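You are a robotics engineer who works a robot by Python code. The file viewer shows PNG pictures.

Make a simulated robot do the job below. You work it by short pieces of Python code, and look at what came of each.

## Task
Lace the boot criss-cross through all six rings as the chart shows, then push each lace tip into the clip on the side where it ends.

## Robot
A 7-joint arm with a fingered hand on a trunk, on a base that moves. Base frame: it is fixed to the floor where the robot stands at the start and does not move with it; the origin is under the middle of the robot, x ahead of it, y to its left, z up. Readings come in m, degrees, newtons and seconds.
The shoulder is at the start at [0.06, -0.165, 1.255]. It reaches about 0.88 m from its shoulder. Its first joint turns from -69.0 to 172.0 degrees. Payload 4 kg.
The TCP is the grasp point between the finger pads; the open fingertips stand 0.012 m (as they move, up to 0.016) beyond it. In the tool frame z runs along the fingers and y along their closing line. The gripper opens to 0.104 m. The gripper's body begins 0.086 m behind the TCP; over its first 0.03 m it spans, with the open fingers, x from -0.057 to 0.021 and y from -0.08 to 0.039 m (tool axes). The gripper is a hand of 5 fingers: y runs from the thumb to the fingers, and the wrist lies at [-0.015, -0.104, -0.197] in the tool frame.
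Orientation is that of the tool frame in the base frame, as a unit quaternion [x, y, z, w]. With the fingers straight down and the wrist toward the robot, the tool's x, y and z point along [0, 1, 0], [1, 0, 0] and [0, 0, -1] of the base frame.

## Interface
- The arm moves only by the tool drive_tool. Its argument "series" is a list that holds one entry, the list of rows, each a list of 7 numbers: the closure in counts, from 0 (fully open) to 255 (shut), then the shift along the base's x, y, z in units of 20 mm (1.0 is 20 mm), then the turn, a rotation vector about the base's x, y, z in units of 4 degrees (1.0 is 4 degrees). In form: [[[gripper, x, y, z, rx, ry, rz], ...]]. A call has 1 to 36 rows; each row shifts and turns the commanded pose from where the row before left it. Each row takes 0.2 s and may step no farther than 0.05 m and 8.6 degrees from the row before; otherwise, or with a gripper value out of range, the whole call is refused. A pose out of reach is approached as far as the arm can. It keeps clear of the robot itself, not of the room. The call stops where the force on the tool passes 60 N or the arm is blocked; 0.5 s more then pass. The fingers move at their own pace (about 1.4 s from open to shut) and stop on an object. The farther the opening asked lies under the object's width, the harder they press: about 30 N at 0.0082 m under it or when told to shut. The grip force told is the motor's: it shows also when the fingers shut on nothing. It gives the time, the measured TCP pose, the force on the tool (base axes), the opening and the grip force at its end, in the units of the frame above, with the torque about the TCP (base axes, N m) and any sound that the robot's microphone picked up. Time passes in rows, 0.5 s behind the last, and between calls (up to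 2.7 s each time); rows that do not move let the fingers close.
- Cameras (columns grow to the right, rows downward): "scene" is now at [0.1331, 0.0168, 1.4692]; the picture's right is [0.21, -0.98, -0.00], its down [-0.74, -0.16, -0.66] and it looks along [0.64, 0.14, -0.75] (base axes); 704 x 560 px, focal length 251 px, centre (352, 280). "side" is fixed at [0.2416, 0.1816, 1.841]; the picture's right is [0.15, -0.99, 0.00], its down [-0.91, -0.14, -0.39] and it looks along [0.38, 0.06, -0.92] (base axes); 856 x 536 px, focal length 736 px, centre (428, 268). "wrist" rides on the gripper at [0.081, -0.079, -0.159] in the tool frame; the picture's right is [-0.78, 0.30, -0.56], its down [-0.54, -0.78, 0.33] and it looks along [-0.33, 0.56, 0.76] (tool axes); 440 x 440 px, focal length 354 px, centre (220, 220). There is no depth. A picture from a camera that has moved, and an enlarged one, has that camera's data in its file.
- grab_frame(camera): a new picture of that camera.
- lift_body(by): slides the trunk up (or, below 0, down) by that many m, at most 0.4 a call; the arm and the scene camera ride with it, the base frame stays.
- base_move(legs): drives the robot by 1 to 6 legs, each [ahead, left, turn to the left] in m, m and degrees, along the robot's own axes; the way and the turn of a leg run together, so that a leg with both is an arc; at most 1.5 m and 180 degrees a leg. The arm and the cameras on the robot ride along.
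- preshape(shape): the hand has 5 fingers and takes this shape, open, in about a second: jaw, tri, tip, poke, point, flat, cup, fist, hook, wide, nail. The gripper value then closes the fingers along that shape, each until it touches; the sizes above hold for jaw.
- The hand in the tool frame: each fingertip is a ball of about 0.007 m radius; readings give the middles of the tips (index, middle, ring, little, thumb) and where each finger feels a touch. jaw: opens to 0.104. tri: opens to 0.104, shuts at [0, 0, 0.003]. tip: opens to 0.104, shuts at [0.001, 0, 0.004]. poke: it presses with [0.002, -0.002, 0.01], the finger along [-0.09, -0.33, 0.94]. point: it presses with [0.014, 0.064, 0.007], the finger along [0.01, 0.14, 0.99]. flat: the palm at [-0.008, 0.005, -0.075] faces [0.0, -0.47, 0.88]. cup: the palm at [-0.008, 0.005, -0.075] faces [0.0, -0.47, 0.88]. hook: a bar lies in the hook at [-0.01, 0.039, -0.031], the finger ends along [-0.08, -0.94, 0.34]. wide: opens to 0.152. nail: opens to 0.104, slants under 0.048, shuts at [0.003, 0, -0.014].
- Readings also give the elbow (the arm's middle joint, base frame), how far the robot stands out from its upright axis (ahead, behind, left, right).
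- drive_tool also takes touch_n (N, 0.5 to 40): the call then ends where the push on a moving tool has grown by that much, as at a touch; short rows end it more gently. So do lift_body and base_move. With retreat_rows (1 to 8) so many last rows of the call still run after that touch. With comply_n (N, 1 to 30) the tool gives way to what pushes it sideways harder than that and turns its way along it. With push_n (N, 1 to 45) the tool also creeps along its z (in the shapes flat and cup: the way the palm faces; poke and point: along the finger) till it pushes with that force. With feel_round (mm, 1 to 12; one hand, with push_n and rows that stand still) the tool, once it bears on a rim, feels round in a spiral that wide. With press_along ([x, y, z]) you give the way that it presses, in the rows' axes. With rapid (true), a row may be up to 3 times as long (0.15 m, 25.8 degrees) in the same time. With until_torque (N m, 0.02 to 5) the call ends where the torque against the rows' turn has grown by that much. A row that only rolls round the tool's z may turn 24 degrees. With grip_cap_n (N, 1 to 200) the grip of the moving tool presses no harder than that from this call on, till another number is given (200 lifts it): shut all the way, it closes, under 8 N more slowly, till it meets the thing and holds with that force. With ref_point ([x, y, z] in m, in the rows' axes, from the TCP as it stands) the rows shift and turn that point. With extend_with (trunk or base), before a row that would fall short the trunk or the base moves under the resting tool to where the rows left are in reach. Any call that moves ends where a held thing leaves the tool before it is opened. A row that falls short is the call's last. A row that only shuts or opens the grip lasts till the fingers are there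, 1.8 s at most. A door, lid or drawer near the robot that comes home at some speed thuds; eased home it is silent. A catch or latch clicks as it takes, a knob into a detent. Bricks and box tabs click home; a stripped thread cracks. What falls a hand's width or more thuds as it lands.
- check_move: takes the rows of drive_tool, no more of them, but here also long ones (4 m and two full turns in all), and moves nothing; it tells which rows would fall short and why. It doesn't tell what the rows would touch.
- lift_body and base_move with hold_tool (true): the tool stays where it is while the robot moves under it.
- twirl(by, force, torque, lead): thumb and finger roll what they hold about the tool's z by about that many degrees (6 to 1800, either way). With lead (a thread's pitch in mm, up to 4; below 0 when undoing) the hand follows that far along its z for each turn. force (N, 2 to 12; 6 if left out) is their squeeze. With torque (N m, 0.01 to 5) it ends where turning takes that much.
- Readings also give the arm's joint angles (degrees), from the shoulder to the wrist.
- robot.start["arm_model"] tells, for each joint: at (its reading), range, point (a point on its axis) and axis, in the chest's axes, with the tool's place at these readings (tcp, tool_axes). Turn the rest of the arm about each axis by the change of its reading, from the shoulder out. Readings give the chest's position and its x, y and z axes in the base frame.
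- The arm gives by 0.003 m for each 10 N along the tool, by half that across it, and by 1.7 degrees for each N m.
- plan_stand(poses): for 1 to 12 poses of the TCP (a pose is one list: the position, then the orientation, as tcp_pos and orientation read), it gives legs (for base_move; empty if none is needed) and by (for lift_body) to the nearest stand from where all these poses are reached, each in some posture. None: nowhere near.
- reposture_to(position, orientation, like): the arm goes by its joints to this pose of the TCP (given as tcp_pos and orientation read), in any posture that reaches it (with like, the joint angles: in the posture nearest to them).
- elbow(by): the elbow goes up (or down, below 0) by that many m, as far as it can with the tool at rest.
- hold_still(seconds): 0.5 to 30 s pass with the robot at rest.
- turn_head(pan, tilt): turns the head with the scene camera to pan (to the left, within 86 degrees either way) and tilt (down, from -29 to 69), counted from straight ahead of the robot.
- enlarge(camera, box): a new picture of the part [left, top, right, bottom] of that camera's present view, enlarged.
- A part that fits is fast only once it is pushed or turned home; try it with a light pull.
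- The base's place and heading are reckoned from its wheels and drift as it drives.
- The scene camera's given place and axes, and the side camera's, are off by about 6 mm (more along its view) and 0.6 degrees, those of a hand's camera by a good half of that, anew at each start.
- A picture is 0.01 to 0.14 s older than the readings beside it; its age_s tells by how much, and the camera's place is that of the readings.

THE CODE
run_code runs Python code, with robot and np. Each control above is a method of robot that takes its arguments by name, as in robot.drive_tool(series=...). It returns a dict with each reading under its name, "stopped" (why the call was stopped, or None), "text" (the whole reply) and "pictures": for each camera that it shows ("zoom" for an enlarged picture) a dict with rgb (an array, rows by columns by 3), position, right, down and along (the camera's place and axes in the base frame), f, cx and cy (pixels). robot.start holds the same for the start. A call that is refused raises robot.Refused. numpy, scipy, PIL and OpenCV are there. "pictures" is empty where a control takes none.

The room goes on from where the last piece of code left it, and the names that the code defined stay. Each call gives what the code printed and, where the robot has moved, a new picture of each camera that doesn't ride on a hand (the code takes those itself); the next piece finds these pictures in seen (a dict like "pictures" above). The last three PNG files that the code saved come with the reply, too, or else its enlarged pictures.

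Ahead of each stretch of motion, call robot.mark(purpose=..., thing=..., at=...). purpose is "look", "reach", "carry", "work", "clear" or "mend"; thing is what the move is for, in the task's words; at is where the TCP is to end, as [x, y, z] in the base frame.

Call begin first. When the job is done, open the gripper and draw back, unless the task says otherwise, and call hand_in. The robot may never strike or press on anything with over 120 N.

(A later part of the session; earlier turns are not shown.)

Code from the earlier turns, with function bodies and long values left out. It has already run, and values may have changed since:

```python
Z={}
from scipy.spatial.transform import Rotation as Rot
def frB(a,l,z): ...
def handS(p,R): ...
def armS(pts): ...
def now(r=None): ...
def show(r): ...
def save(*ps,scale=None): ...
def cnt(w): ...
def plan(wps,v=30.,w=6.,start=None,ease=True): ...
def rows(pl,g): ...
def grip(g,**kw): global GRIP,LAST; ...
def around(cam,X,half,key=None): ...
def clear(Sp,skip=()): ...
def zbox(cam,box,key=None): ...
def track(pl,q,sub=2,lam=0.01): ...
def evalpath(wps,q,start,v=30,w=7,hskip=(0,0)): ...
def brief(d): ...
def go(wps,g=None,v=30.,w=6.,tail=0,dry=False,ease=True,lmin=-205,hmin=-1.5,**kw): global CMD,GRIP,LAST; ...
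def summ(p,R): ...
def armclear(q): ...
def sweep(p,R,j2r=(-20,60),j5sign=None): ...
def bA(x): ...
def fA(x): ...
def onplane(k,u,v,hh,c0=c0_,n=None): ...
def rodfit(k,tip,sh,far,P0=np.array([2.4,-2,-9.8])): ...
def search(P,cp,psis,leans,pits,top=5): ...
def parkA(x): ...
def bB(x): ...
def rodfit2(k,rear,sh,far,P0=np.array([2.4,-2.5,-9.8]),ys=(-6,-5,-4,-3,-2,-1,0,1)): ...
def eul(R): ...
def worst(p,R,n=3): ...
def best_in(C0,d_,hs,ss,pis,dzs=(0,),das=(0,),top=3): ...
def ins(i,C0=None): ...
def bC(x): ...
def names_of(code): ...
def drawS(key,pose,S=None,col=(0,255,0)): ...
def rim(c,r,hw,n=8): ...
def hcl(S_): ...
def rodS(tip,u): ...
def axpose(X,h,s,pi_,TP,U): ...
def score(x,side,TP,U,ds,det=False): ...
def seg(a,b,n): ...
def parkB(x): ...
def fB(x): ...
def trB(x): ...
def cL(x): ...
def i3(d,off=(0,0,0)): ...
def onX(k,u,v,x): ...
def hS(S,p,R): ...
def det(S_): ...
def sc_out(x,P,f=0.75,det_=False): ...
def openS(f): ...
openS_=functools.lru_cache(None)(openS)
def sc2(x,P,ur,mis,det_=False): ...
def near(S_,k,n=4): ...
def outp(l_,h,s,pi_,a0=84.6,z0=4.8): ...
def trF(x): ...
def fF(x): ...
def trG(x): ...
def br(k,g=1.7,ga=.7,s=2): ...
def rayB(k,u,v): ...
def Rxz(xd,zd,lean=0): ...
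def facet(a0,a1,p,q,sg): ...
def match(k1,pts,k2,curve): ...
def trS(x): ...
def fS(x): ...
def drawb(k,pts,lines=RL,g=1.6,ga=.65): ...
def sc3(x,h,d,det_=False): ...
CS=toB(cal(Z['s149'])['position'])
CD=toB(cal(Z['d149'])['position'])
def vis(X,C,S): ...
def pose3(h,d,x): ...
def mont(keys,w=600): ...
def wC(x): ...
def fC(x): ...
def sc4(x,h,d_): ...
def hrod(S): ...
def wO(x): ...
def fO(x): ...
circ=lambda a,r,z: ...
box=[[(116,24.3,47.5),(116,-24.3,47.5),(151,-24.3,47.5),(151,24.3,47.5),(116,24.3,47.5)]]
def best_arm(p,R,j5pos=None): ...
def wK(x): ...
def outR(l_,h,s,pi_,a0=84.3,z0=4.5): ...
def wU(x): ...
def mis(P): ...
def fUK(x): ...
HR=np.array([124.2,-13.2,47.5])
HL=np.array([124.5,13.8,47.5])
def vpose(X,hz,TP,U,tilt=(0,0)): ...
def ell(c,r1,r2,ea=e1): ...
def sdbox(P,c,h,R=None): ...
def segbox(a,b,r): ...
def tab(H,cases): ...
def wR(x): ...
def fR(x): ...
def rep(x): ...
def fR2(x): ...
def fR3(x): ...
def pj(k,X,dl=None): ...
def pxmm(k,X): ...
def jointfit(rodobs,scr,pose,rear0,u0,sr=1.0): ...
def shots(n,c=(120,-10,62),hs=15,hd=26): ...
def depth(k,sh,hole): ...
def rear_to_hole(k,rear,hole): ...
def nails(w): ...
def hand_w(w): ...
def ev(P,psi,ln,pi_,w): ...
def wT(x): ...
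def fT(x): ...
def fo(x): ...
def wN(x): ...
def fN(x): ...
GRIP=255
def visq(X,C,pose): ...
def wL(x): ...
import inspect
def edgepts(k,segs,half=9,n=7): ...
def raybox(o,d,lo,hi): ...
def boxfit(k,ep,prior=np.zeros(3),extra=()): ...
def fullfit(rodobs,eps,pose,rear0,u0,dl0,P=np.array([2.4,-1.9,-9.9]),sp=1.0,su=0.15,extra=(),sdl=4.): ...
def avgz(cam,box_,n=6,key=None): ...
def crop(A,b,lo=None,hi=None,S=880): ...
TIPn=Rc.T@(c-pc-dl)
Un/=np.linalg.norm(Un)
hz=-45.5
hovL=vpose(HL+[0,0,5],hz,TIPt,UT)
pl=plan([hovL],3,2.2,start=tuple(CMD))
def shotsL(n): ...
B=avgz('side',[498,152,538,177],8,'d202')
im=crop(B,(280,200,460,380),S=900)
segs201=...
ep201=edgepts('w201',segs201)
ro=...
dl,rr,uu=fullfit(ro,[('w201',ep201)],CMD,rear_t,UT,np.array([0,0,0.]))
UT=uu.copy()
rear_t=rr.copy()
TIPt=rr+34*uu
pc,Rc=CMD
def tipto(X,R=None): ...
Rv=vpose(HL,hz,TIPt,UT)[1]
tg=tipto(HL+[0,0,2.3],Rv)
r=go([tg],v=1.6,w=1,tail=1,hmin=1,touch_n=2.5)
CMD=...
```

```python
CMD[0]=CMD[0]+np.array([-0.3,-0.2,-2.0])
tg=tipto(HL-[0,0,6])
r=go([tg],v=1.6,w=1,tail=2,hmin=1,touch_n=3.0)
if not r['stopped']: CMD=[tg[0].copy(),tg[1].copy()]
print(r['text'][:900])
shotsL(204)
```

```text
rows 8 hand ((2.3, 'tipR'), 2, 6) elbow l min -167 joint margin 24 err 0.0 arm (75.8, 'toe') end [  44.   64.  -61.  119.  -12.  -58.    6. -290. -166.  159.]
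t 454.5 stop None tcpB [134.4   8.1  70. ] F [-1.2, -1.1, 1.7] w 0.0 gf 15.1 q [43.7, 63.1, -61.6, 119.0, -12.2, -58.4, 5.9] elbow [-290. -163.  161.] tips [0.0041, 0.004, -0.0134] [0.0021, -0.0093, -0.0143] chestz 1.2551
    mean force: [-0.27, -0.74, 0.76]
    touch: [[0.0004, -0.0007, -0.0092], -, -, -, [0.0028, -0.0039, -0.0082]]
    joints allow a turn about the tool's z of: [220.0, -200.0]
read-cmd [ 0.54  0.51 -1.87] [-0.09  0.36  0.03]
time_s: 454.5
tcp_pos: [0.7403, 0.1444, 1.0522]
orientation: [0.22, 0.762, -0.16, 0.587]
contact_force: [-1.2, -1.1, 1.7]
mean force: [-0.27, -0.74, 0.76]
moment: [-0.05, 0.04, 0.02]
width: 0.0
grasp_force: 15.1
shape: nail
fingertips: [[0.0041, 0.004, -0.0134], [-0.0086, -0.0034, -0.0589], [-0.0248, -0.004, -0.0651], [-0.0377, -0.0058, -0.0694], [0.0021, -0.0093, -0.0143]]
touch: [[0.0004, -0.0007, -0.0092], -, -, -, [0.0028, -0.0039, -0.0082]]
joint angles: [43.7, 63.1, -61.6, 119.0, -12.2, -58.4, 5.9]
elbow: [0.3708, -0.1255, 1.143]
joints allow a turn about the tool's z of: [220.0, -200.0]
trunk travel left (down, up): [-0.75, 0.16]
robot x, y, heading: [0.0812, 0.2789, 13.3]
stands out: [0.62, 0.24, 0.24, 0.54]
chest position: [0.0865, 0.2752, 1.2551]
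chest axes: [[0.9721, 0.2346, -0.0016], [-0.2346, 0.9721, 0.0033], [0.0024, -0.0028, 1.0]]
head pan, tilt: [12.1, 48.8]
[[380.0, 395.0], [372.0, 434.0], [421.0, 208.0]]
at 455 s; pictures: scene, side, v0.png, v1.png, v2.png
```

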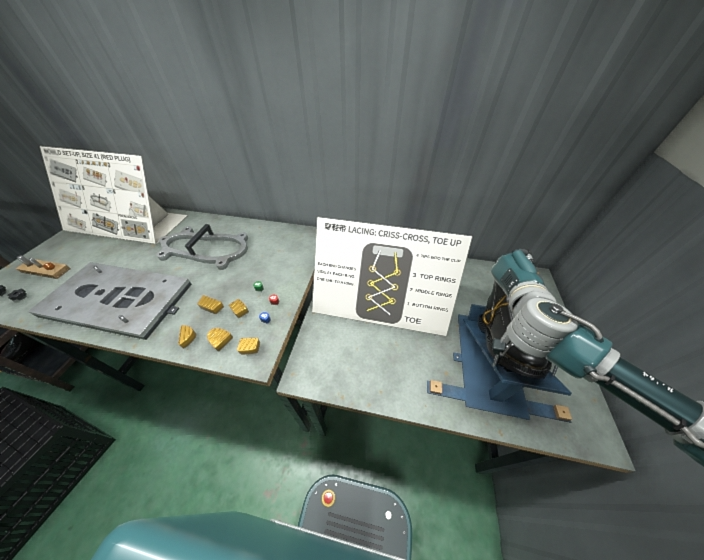

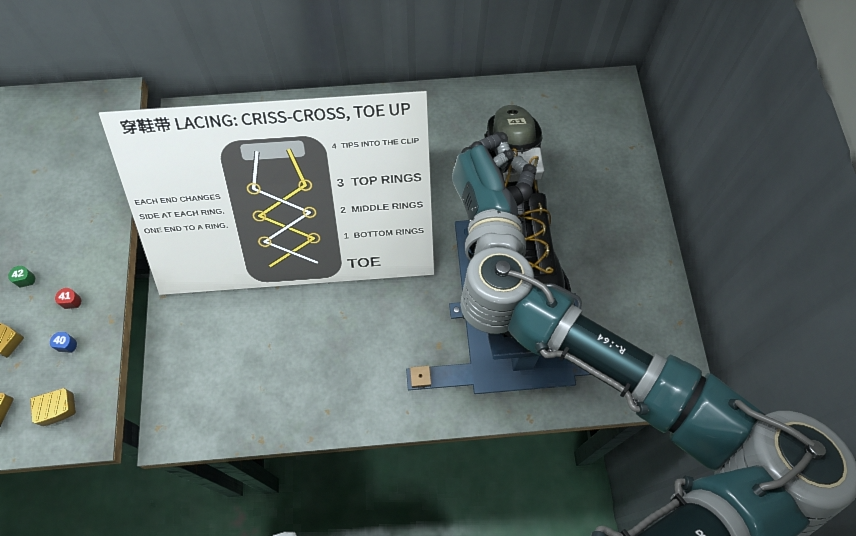

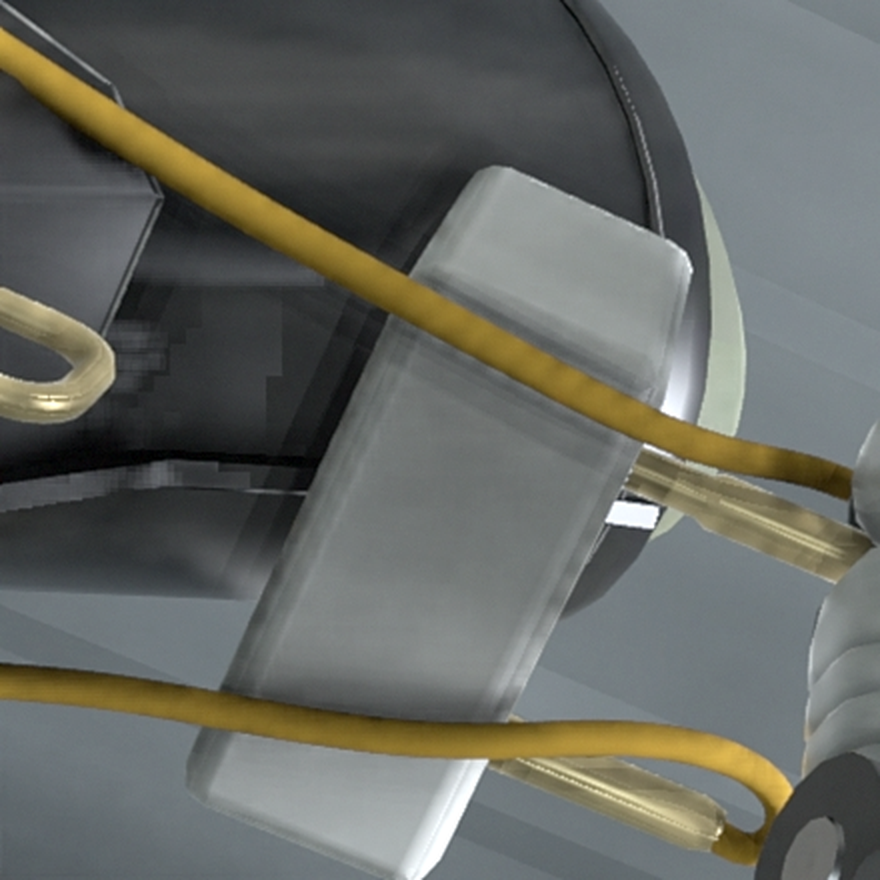

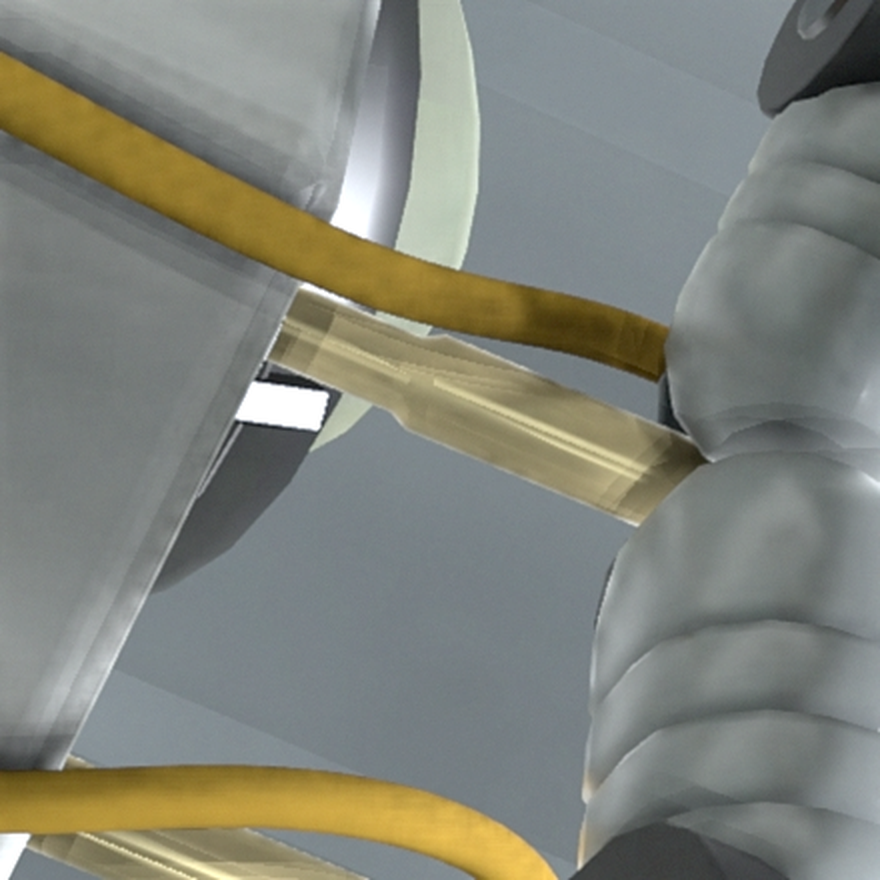

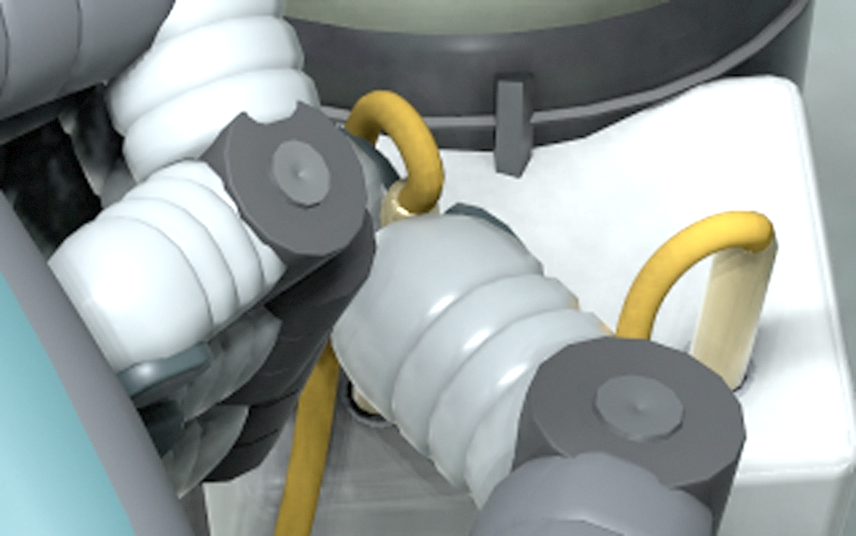

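```python
CMD[0]=CMD[0]+np.array([0.5,0.9,0.4])
tg=tipto(HL-[0,0,13])
r=go([tg],v=1.5,w=1,tail=2,hmin=0.5,touch_n=5.5)
if not r['stopped']: CMD=[tg[0].copy(),tg[1].copy()]
print([l for l in r['text'].split('\n') if any(k in l for k in ('sound','heard','mean','moment'))])
shotsL(205)
```

```text
rows 9 hand ((2.3, 'tipR'), 5, 7) elbow l min -166 joint margin 25 err 0.0 arm (69.3, 'toe') end [  43.   64.  -61.  119.  -13.  -58.    7. -291. -165.  156.]
t 456.5 stop None tcpB [134.    7.8  64.3] F [-0.5, 0.9, 4.4] w 0.0 gf 15.1 q [43.0, 63.1, -61.6, 118.5, -13.2, -57.9, 6.7] elbow [-290. -161.  157.] tips [0.0041, 0.004, -0.0134] [0.0021, -0.0093, -0.0143] chestz 1.2574
    mean force: [-0.35, 0.16, 4.09]
    touch: [[0.0016, -0.0013, -0.0088], -, -, -, [0.0025, -0.0035, -0.0088]]
    joints allow a turn about the tool's z of: [220.0, -200.0]
read-cmd [ 0.15  0.2  -0.57] [-0.22  0.15  0.04]
['mean force: [-0.35, 0.16, 4.09]', 'moment: [0.01, 0.02, -0.02]']
[[380.0, 395.0], [362.0, 478.0], [410.0, 256.0]]
at 457 s; pictures: scene, side, v0.png, v1.png, v2.png
```

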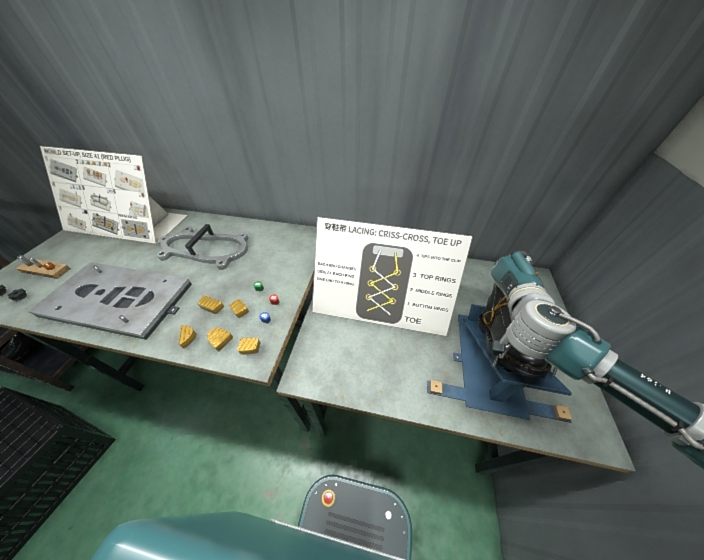

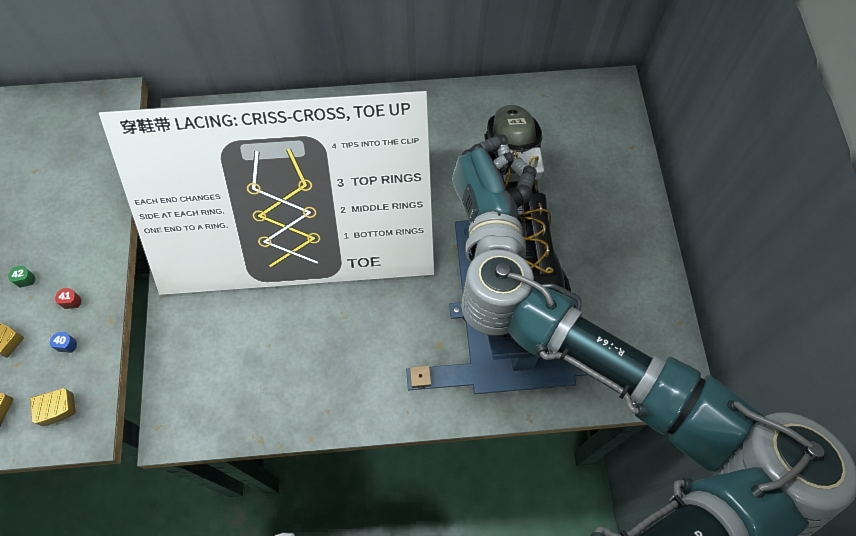

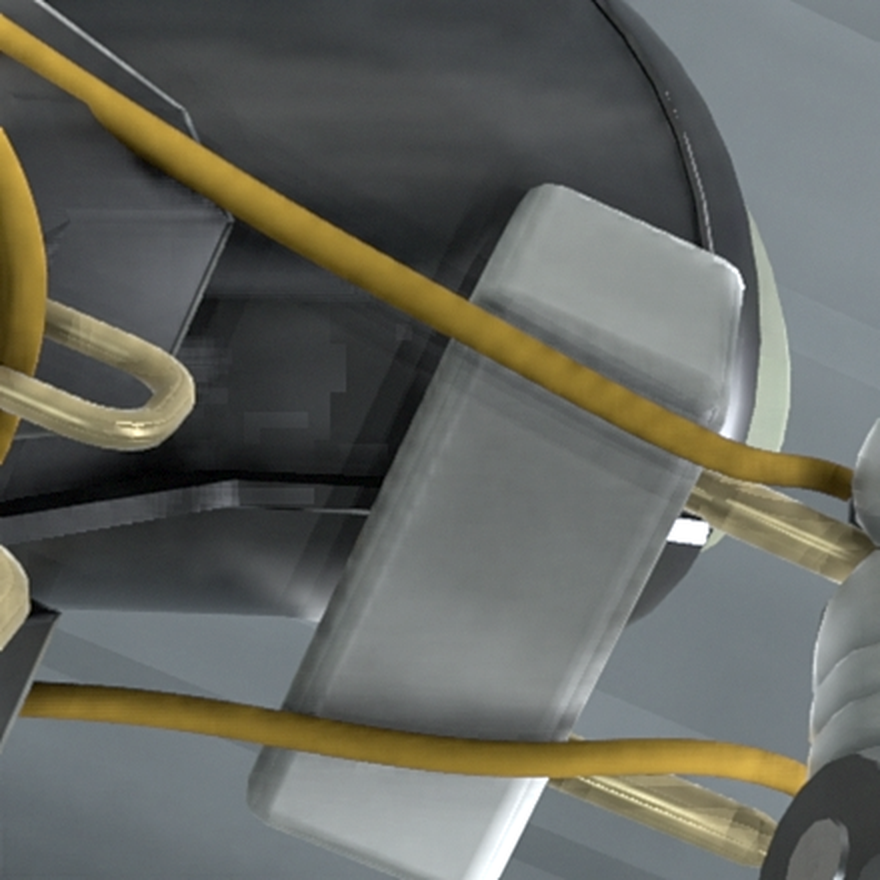

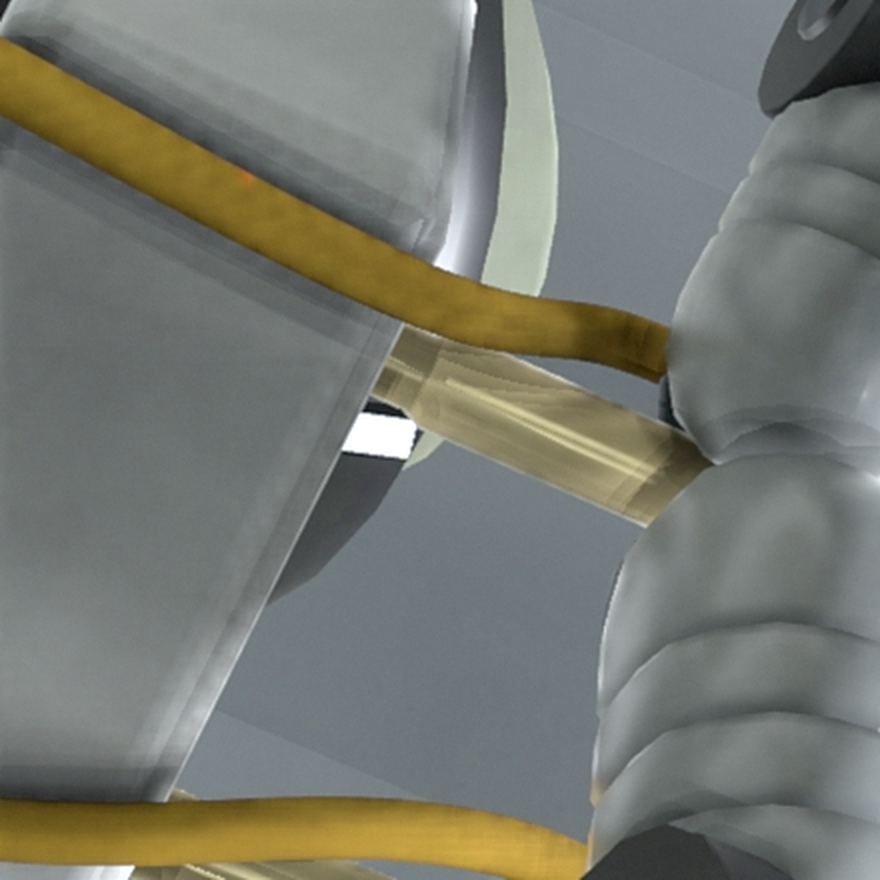

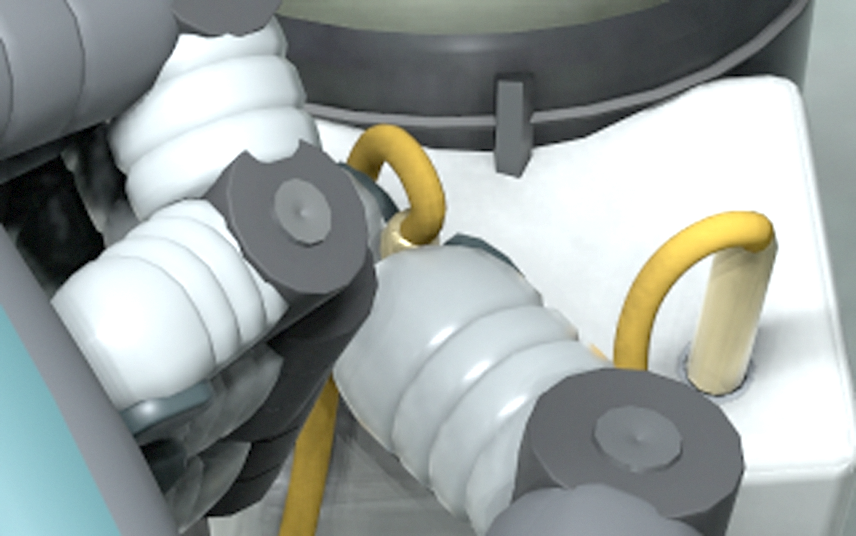

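```python
tg=tipto(HL+[0,-0.3,-17.5])
r=go([tg],v=1.3,w=1,tail=2,hmin=0.5,touch_n=6)
if not r['stopped']: CMD=[tg[0].copy(),tg[1].copy()]
print(r['text'][:420])
shotsL(206)
```

```text
rows 7 hand ((2.0, 'tipR'), 4, 5) elbow l min -165 joint margin 25 err 0.0 arm (65.5, 'toe') end [  42.   63.  -62.  118.  -14.  -57.    8. -291. -165.  154.]
t 458.1 stop None tcpB [134.4   7.7  61. ] F [-0.2, 0.3, 7.8] w 0.0 gf 15.0 q [43.9, 63.2, -63.2, 118.1, -14.0, -57.8, 8.0] elbow [-292. -163.  153.] tips [0.0041, 0.004, -0.0134] [0.0021, -0.0093, -0.0143] chestz 1.2569
    mean force: [-0.49, 0.69, 6.62]
    touch: [[0.0024, 0.0, -0.0087], -, -, -, [0.0025, -0.0042, -0.0091]]
    joints allow a turn about the tool's z of: [220.0, -200.0]
    heard: snap
read-cmd [0.54 0.4  0.63] [-0.17  0.01  0.28]
time_s: 458.1
tcp_pos: [0.7404, 0.144, 1.0432]
orientation: [0.219, 0.761, -0.158, 0.59]
contact_force: [-0.2, 0.3, 7.8]
mean force: [-0.49, 0.69, 6.62]
moment: [0.02, 0.05, 0.0]
width: 0.0
grasp_force: 15.0
shape: nail
fingertips: [[0.0041, 0.004, -0.0134], [-0.0086, -0.0034, -0.0589], [-0.0248, -0.004, -0.0651], [-0.0377, -0.0058, -0.0694], [0.0021, -0.0093, -0.0143]]
touch: [[0.0024, 0.0, -0.0087], -, -, -, [0.002
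[[380.0, 395.0], [359.0, 507.0], [407.0, 286.0]]
at 458 s; pictures: scene, side, v0.png, v1.png, v2.png
```

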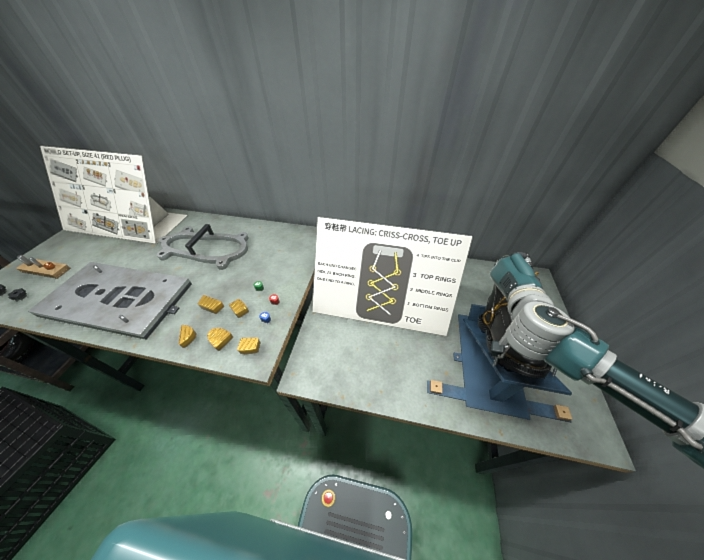

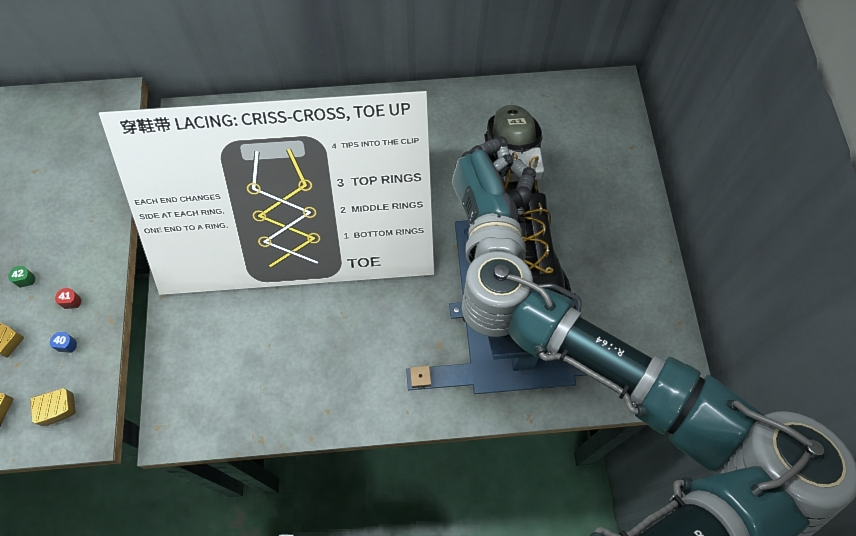

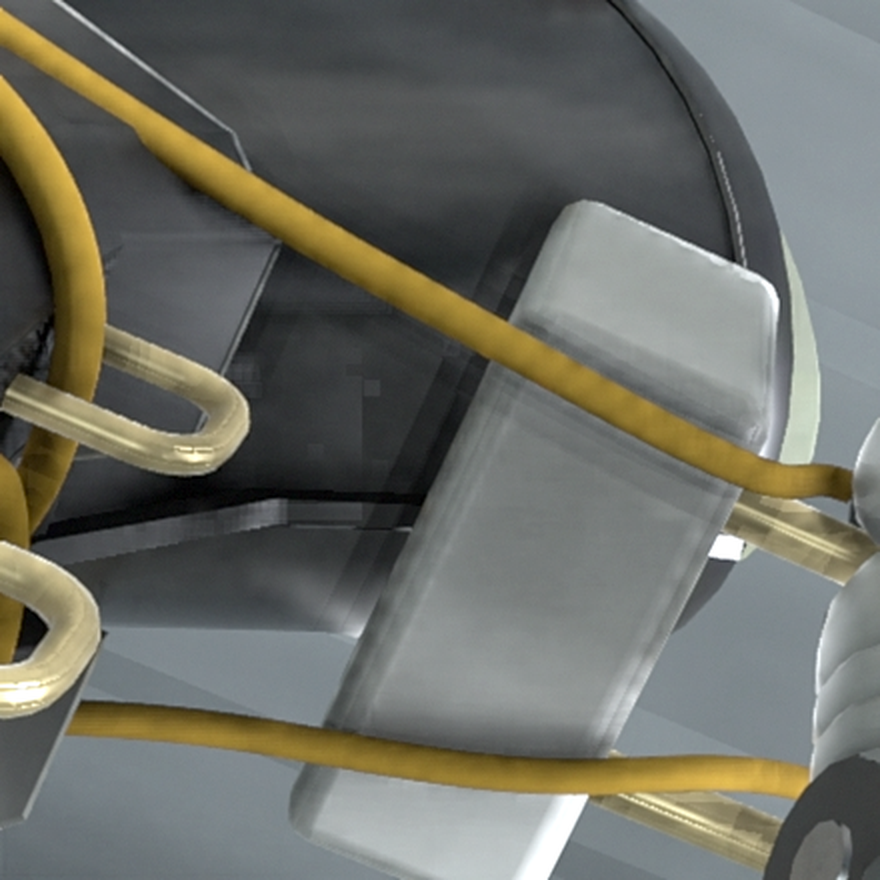

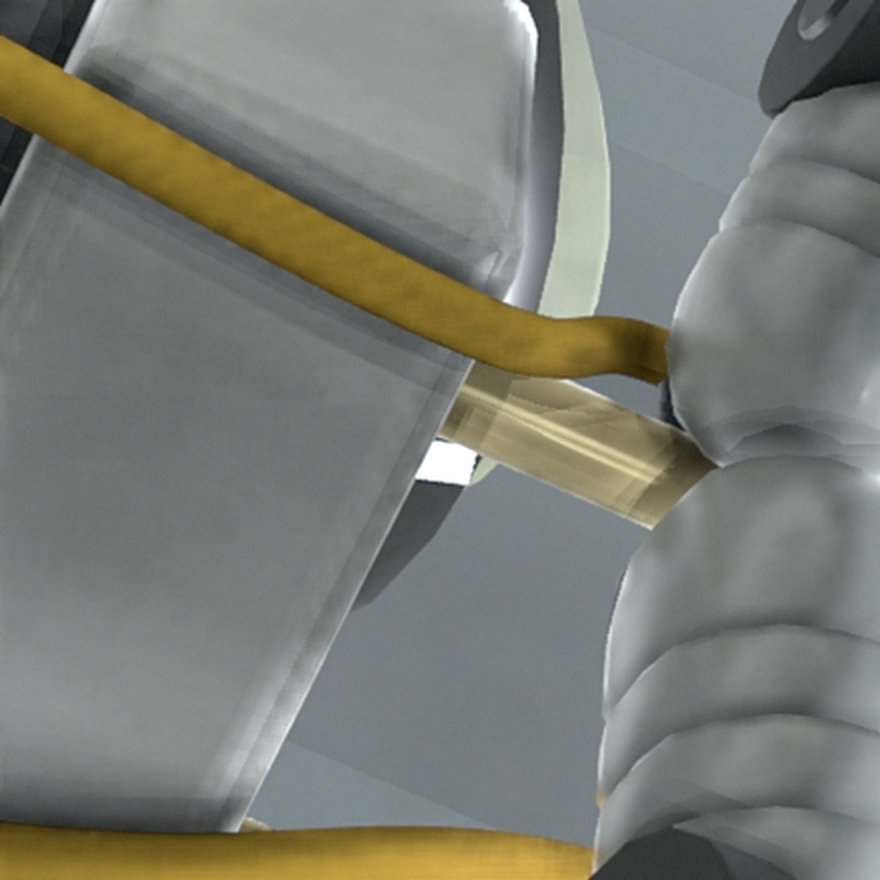

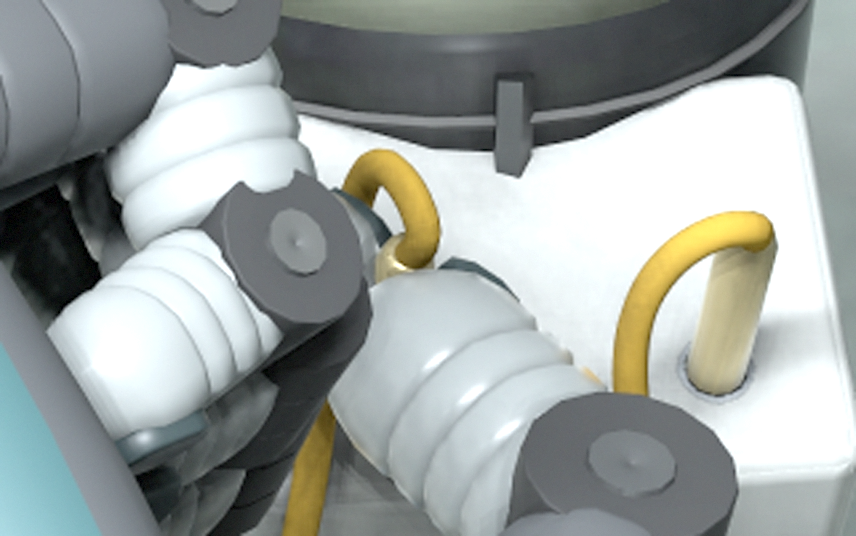

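```python
B=avgz('side',[500,144,554,178],6,'d207');Z['d207']['dl']=Z['d198']['dl']
pts=[HL+[0,0,h] for h in (19,20,21,22)]+[HR+[0,0,h] for h in (0,19,20,21,22)]
print([np.round(pj('d207',X),1).tolist() for X in pts])
Z['d207']['rgb']=B.astype(np.uint8)
segs206=[((605,207),(750,275)),((320,845),(400,875)),((778,315),(772,420)),((730,505),(620,725)),((570,815),(548,855)),((560,218),(520,298)),((485,375),(335,710))]
ep206=edgepts('w206',segs206);xx=boxfit('w206',ep206,np.array([0,0,3.]))
save(drawb('d207',pts,[],1.3,.75))
```

```text
[[249.9, 245.4], [251.4, 238.8], [252.8, 232.1], [254.3, 225.4], [555.7, 347.7], [588.9, 223.4], [590.7, 216.7], [592.5, 210.0], [594.3, 203.3]]
[ 4.52 -2.07  4.13  2.48 -0.03 -0.01  0.06  0.26] +- [2.24 1.05 0.25 0.78 0.3  0.2  0.22 0.9 ]
[ 0.02  0.02  0.04  0.01 -0.01 -0.02 -0.02  0.57 -0.25 -0.28 -0.17 -0.16  0.99  0.51 -0.16 -0.23 -0.14 -0.05  0.12  0.12  0.16 -0.34 -0.11  0.06  0.06  0.04 -0.01  0.01  0.05  0.05  0.07  0.05  0.03
  0.   -0.02 -0.    0.14  0.15  0.13  0.12  0.08  0.09  0.   -0.04 -0.06 -0.08 -1.37 -0.27 -0.08  0.18 -0.08  0.05  0.1  -0.02 -0.01  0.01  0.05]
at 458 s; pictures: v0.png
```

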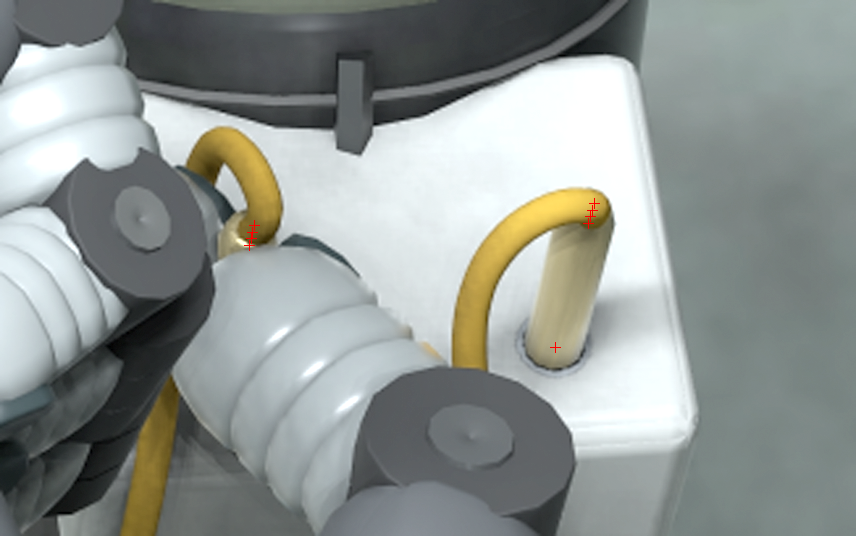

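```python
robot.mark(purpose="work", thing="press the left lace tip home in the clip and check it with a light pull", at=[float(v) for v in frB(*tipto(HL+[0,-0.3,-13.3])[0])])
t1=tipto(HL+[0,-0.3,-18.7]);t2=tipto(HL+[0,-0.3,-13.3])
pl1=plan([t1],0.7,1,start=tuple(CMD),ease=False);pl2=plan([t2],1.3,1,start=t1,ease=False)
rw=rows(pl1,GRIP)+[[GRIP,0,0,0,0,0,0]]+rows(pl2,GRIP)+[[GRIP,0,0,0,0,0,0]]*3
print(np.round(rw,3))
LAST=robot.drive_tool(series=[rw]);show(LAST);CMD=[t2[0].copy(),t2[1].copy()]
shotsL(208)
```

```text
[[255.      0.      0.     -0.03    0.      0.      0.   ]
 [255.      0.      0.     -0.03    0.      0.      0.   ]
 [255.      0.      0.      0.      0.      0.      0.   ]
 [255.      0.      0.      0.054   0.      0.      0.   ]
 [255.      0.      0.      0.054   0.      0.      0.   ]
 [255.      0.      0.      0.054   0.      0.      0.   ]
 [255.      0.      0.      0.054   0.      0.      0.   ]
 [255.      0.      0.      0.054   0.      0.      0.   ]
 [255.      0.      0.      0.      0.      0.      0.   ]
 [255.      0.      0.      0.      0.      0.      0.   ]
 [255.      0.      0.      0.      0.      0.      0.   ]]
t 460.4 stop None tcpB [134.4   7.5  61.6] F [-2.1, 2.7, -2.9] w 0.0 gf 15.0 q [43.9, 63.5, -63.2, 118.4, -13.6, -57.9, 7.8] elbow [-293. -165.  158.] tips [0.0041, 0.004, -0.0134] [0.0021, -0.0093, -0.0143] chestz 1.2557
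    mean force: [-2.04, 1.49, -1.83]
    touch: [[0.0014, -0.0002, -0.009], -, -, -, [0.0014, -0.0045, -0.0091]]
    joints allow a turn about the tool's z of: [220.0, -200.0]
[[380.0, 395.0], [365.0, 480.0], [414.0, 257.0]]
at 460 s; pictures: scene, side, v0.png, v1.png, v2.png
```

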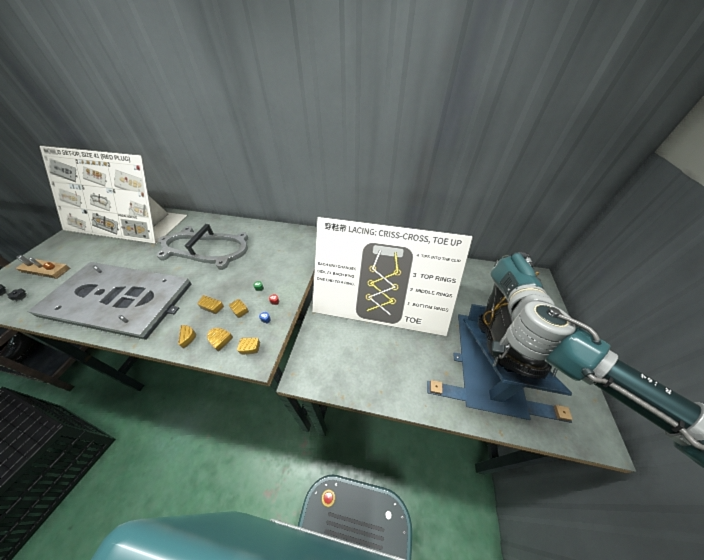

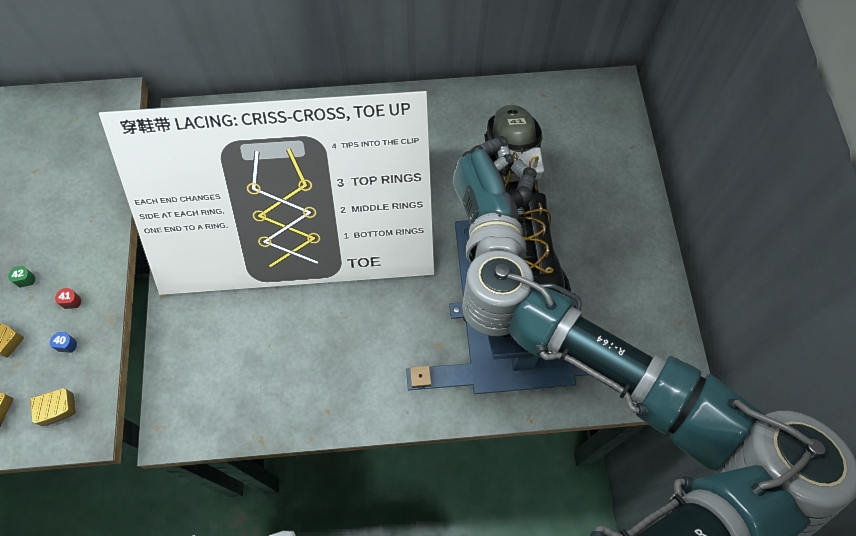

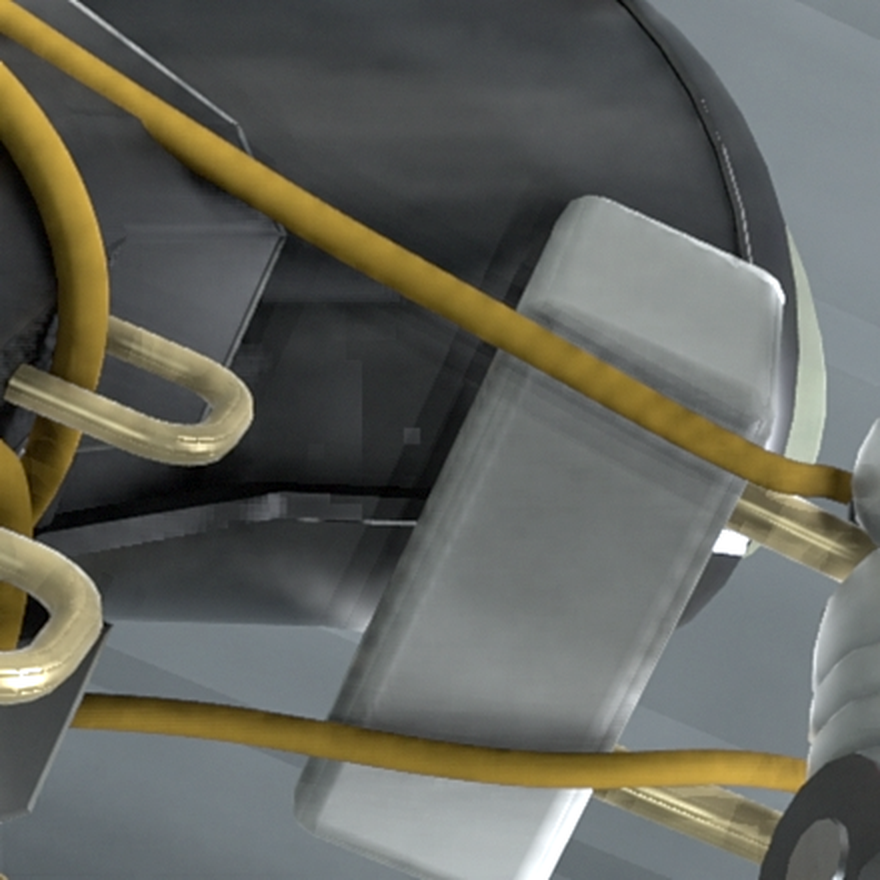

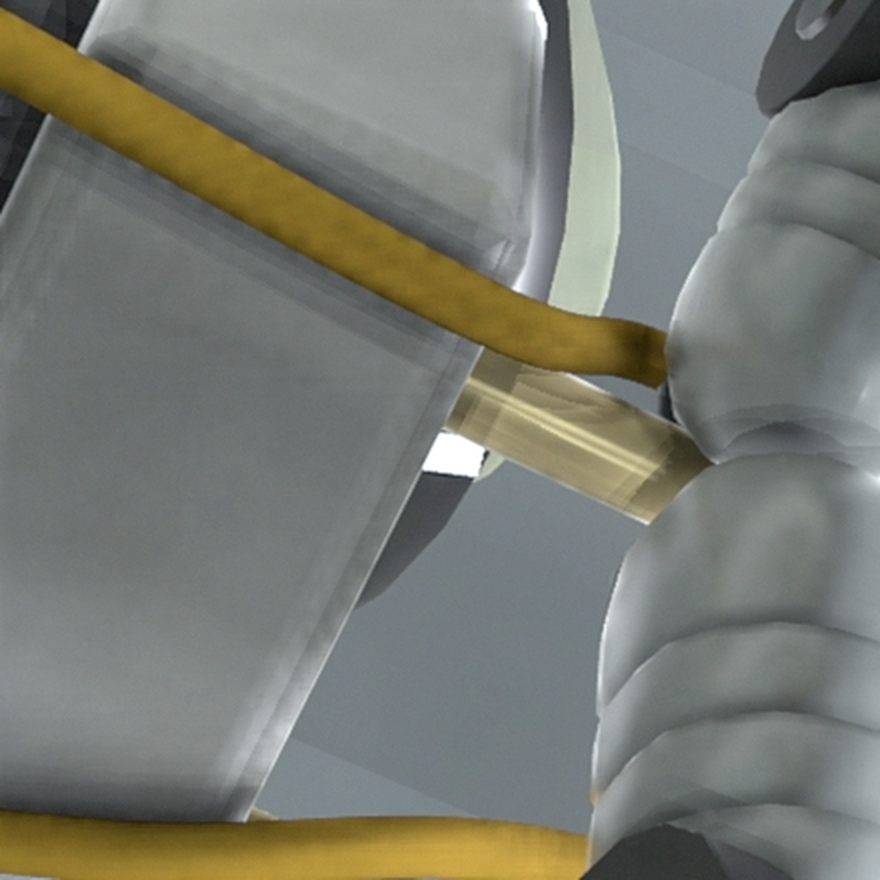

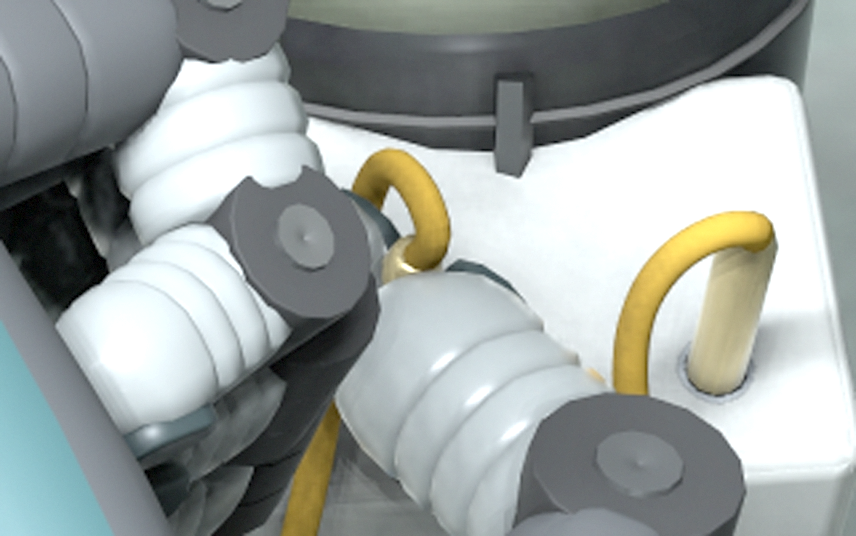

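```python
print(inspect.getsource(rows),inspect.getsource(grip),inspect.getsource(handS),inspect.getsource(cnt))
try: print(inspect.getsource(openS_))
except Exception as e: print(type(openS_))
pc,Rc=CMD;zt=Rc[:,2]
b1=(pc-24*zt+np.array([0,0,5.]),Rc)
tgt=[np.array(X,float) for X in [(25,20,5),(25,-20,5),(55,20,5),(85,20,5),(85,-20,5),(124,14,60),(124,-13,60),(100,35,0)]]
for off,dR in (((-105,107,110),(0,0,0)),((-120,130,90),(0,0,0)),((-130,130,60),(0,-15,0)),((-130,150,100),(0,-15,0)),((-150,160,60),(0,-20,0))):
    e=(pc+np.array(off),Rot.from_rotvec(Rc[:,1]*dR[1],degrees=True).as_matrix()@Rc)
    m=(b1[0]+(e[0]-b1[0])*0.3+np.array([0,0,8]),Rc)
    d_=evalpath([b1,m,e],LAST['joint angles'],tuple(CMD),v=24,w=5,hskip=(3,0))
    pl=plan([b1,m,e],24,5,start=tuple(CMD));o_,P_=track(pl,LAST['joint angles']);S=np.vstack([handS(*e),armS(P_[-1])])
    print(off,dR,brief(d_));print('   side',[vis(X,CD,S) for X in tgt],'scene',[vis(X,CS,S) for X in tgt])
```

```text
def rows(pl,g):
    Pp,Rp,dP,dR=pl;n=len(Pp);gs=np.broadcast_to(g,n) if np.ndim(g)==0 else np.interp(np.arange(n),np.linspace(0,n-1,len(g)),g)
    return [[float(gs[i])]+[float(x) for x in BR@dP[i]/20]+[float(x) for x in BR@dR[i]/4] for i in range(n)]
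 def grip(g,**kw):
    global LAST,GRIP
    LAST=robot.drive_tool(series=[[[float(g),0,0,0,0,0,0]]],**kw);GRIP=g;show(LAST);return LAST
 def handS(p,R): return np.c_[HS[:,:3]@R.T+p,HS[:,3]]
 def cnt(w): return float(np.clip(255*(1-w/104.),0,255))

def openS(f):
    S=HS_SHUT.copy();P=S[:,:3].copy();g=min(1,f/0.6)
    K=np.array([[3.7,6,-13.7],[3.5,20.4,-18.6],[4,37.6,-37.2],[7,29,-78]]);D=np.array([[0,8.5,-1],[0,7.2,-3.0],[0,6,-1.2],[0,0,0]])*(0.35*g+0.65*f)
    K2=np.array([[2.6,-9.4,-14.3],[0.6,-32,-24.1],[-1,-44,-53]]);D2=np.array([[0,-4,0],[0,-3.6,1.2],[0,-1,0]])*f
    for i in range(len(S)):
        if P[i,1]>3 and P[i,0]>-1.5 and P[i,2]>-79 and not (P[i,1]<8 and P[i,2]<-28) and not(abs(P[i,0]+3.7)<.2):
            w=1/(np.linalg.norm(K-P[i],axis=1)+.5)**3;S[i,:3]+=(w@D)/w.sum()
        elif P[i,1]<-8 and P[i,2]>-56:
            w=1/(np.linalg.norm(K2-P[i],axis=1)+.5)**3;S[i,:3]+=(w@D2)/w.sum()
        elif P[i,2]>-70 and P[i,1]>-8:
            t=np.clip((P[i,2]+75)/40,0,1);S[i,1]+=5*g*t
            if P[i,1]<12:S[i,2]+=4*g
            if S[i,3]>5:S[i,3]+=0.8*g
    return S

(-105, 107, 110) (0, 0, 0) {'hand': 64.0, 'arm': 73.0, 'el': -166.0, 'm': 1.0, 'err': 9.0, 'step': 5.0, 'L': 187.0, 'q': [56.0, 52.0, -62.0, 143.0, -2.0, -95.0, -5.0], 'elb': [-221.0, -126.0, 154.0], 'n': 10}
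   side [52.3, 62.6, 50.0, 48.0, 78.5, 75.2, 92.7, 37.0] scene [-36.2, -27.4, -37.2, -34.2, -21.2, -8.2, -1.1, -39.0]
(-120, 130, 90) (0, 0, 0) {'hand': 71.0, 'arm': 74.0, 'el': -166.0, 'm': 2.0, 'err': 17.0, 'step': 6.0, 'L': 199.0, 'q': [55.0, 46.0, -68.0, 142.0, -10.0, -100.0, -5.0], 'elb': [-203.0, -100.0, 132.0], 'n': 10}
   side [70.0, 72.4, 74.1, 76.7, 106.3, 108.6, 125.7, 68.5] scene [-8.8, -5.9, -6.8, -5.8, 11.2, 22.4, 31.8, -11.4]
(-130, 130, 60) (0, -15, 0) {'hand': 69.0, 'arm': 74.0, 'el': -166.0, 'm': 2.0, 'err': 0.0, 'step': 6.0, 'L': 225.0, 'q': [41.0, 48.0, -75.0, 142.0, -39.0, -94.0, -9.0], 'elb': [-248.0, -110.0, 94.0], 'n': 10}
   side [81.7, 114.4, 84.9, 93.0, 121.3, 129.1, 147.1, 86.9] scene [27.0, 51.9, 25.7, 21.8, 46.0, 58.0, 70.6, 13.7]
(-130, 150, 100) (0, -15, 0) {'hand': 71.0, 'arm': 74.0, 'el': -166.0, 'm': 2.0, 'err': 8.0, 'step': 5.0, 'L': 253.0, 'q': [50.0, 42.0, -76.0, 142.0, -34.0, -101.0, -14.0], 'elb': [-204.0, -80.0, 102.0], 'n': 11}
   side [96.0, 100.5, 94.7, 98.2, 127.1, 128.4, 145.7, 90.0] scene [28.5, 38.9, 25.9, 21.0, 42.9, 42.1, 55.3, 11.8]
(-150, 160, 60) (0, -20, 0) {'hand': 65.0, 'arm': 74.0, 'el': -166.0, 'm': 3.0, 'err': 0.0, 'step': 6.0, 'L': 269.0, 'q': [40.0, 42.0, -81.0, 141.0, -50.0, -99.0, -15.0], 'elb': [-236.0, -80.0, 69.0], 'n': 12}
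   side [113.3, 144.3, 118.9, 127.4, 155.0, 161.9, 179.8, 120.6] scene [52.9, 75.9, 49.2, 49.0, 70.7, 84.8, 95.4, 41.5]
at 460 s; pictures: none, as the robot has not moved
```

```python
res=[]
for da in (-60,-80,-100):
  for dl_ in (100,130):
    for dz in (50,80):
      for ry in (0,-12):
        for rz in (0,-12):
            e=(pc+np.array([da,dl_,dz]),Rot.from_rotvec([0,0,rz],degrees=True).as_matrix()@Rot.from_rotvec(Rc[:,1]*ry,degrees=True).as_matrix()@Rc)
            m=(b1[0]+(e[0]-b1[0])*0.3+np.array([-4,0,6]),Rc)
            d_=evalpath([b1,m,e],LAST['joint angles'],tuple(CMD),v=24,w=5,hskip=(3,0))
            pl=plan([b1,m,e],24,5,start=tuple(CMD));o_,P_=track(pl,LAST['joint angles']);S=np.vstack([handS(*e),armS(P_[-1])])
            res.append(((da,dl_,dz,ry,rz),round(d_['m']),round(float(d_['hand'])),round(float(d_['arm'])),round(d_['L']),min(vis(X,CD,S) for X in tgt),min(vis(X,CS,S) for X in tgt),clear(handS(*e))))
for r_ in sorted([r_ for r_ in res if r_[1]>=7 and r_[5]>15],key=lambda t:-t[6])[:14]: print(r_)
```

```text
((-80, 130, 50, -12, -12), 12, 64, 74, 197, 79.8, 25.1, (143.9, 'bar'))
((-100, 130, 50, -12, -12), 10, 68, 74, 207, 84.3, 24.4, (140.5, 'legL'))
((-80, 130, 50, -12, 0), 10, 64, 74, 186, 71.4, 18.0, (129.8, 'plate'))
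((-60, 130, 50, -12, 0), 13, 69, 74, 178, 69.8, 17.2, (128.5, 'plate'))
((-100, 130, 80, -12, -12), 7, 65, 73, 218, 76.1, 16.2, (162.8, 'bar'))
((-60, 130, 50, -12, -12), 15, 69, 74, 189, 74.3, 14.2, (141.1, 'clip'))
((-100, 130, 50, 0, -12), 8, 68, 74, 197, 79.0, 12.6, (144.3, 'bar'))
((-60, 100, 50, -12, -12), 14, 65, 73, 163, 48.5, 10.0, (118.1, 'clip'))
((-80, 130, 80, -12, 0), 7, 70, 74, 198, 65.2, 8.6, (144.1, 'plate'))
((-80, 130, 80, -12, -12), 10, 70, 74, 208, 70.5, 5.5, (164.6, 'clip'))
((-80, 100, 50, -12, -12), 12, 67, 74, 173, 51.3, 4.5, (124.5, 'bar'))
((-80, 100, 80, -12, -12), 11, 70, 74, 186, 44.2, 2.1, (143.7, 'clip'))
((-80, 130, 50, 0, 0), 7, 64, 74, 162, 68.9, 0.2, (141.6, 'bar'))
((-80, 130, 50, 0, -12), 10, 64, 74, 186, 67.7, 0.1, (147.3, 'bar'))
at 460 s; pictures: none, as the robot has not moved
```

```python
eEnd=(pc+np.array([-80,130,50.]),Rot.from_rotvec([0,0,-12],degrees=True).as_matrix()@Rot.from_rotvec(Rc[:,1]*-12,degrees=True).as_matrix()@Rc)
robot.mark(purpose="clear", thing="let go of the left lace tip and draw back", at=[float(v) for v in frB(*b1[0])])
g10=cnt(10)
pl=plan([b1],5,2,start=tuple(CMD))
rw=[[g10,0,0,0,0,0,0]]+rows(pl,g10)
LAST=robot.drive_tool(series=[rw],touch_n=6);GRIP=g10;show(LAST)
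CMD=[b1[0].copy(),b1[1].copy()] if not LAST['stopped'] else list(now())
zbox('wrist',[60,150,280,370],'w209');around('side',np.array((118,14,60.)),34,'d209');Z['d209']['dl']=Z['d198']['dl']
save(br('w209',1.2,.8),br('d209',1.3,.75))
```

```text
t 463.0 stop None tcpB [118.3  22.9  73.6] F [-0.7, 0.4, -0.2] w 0.0111 gf 0.1 q [44.1, 63.3, -62.9, 122.8, -12.8, -62.3, 6.2] elbow [-286. -166.  155.] tips [0.0025, 0.0124, -0.0128] [0.0021, -0.0133, -0.0144] chestz 1.2558
    joints allow a turn about the tool's z of: [220.0, -190.0]
at 463 s; pictures: scene, side, v0.png, v1.png
```

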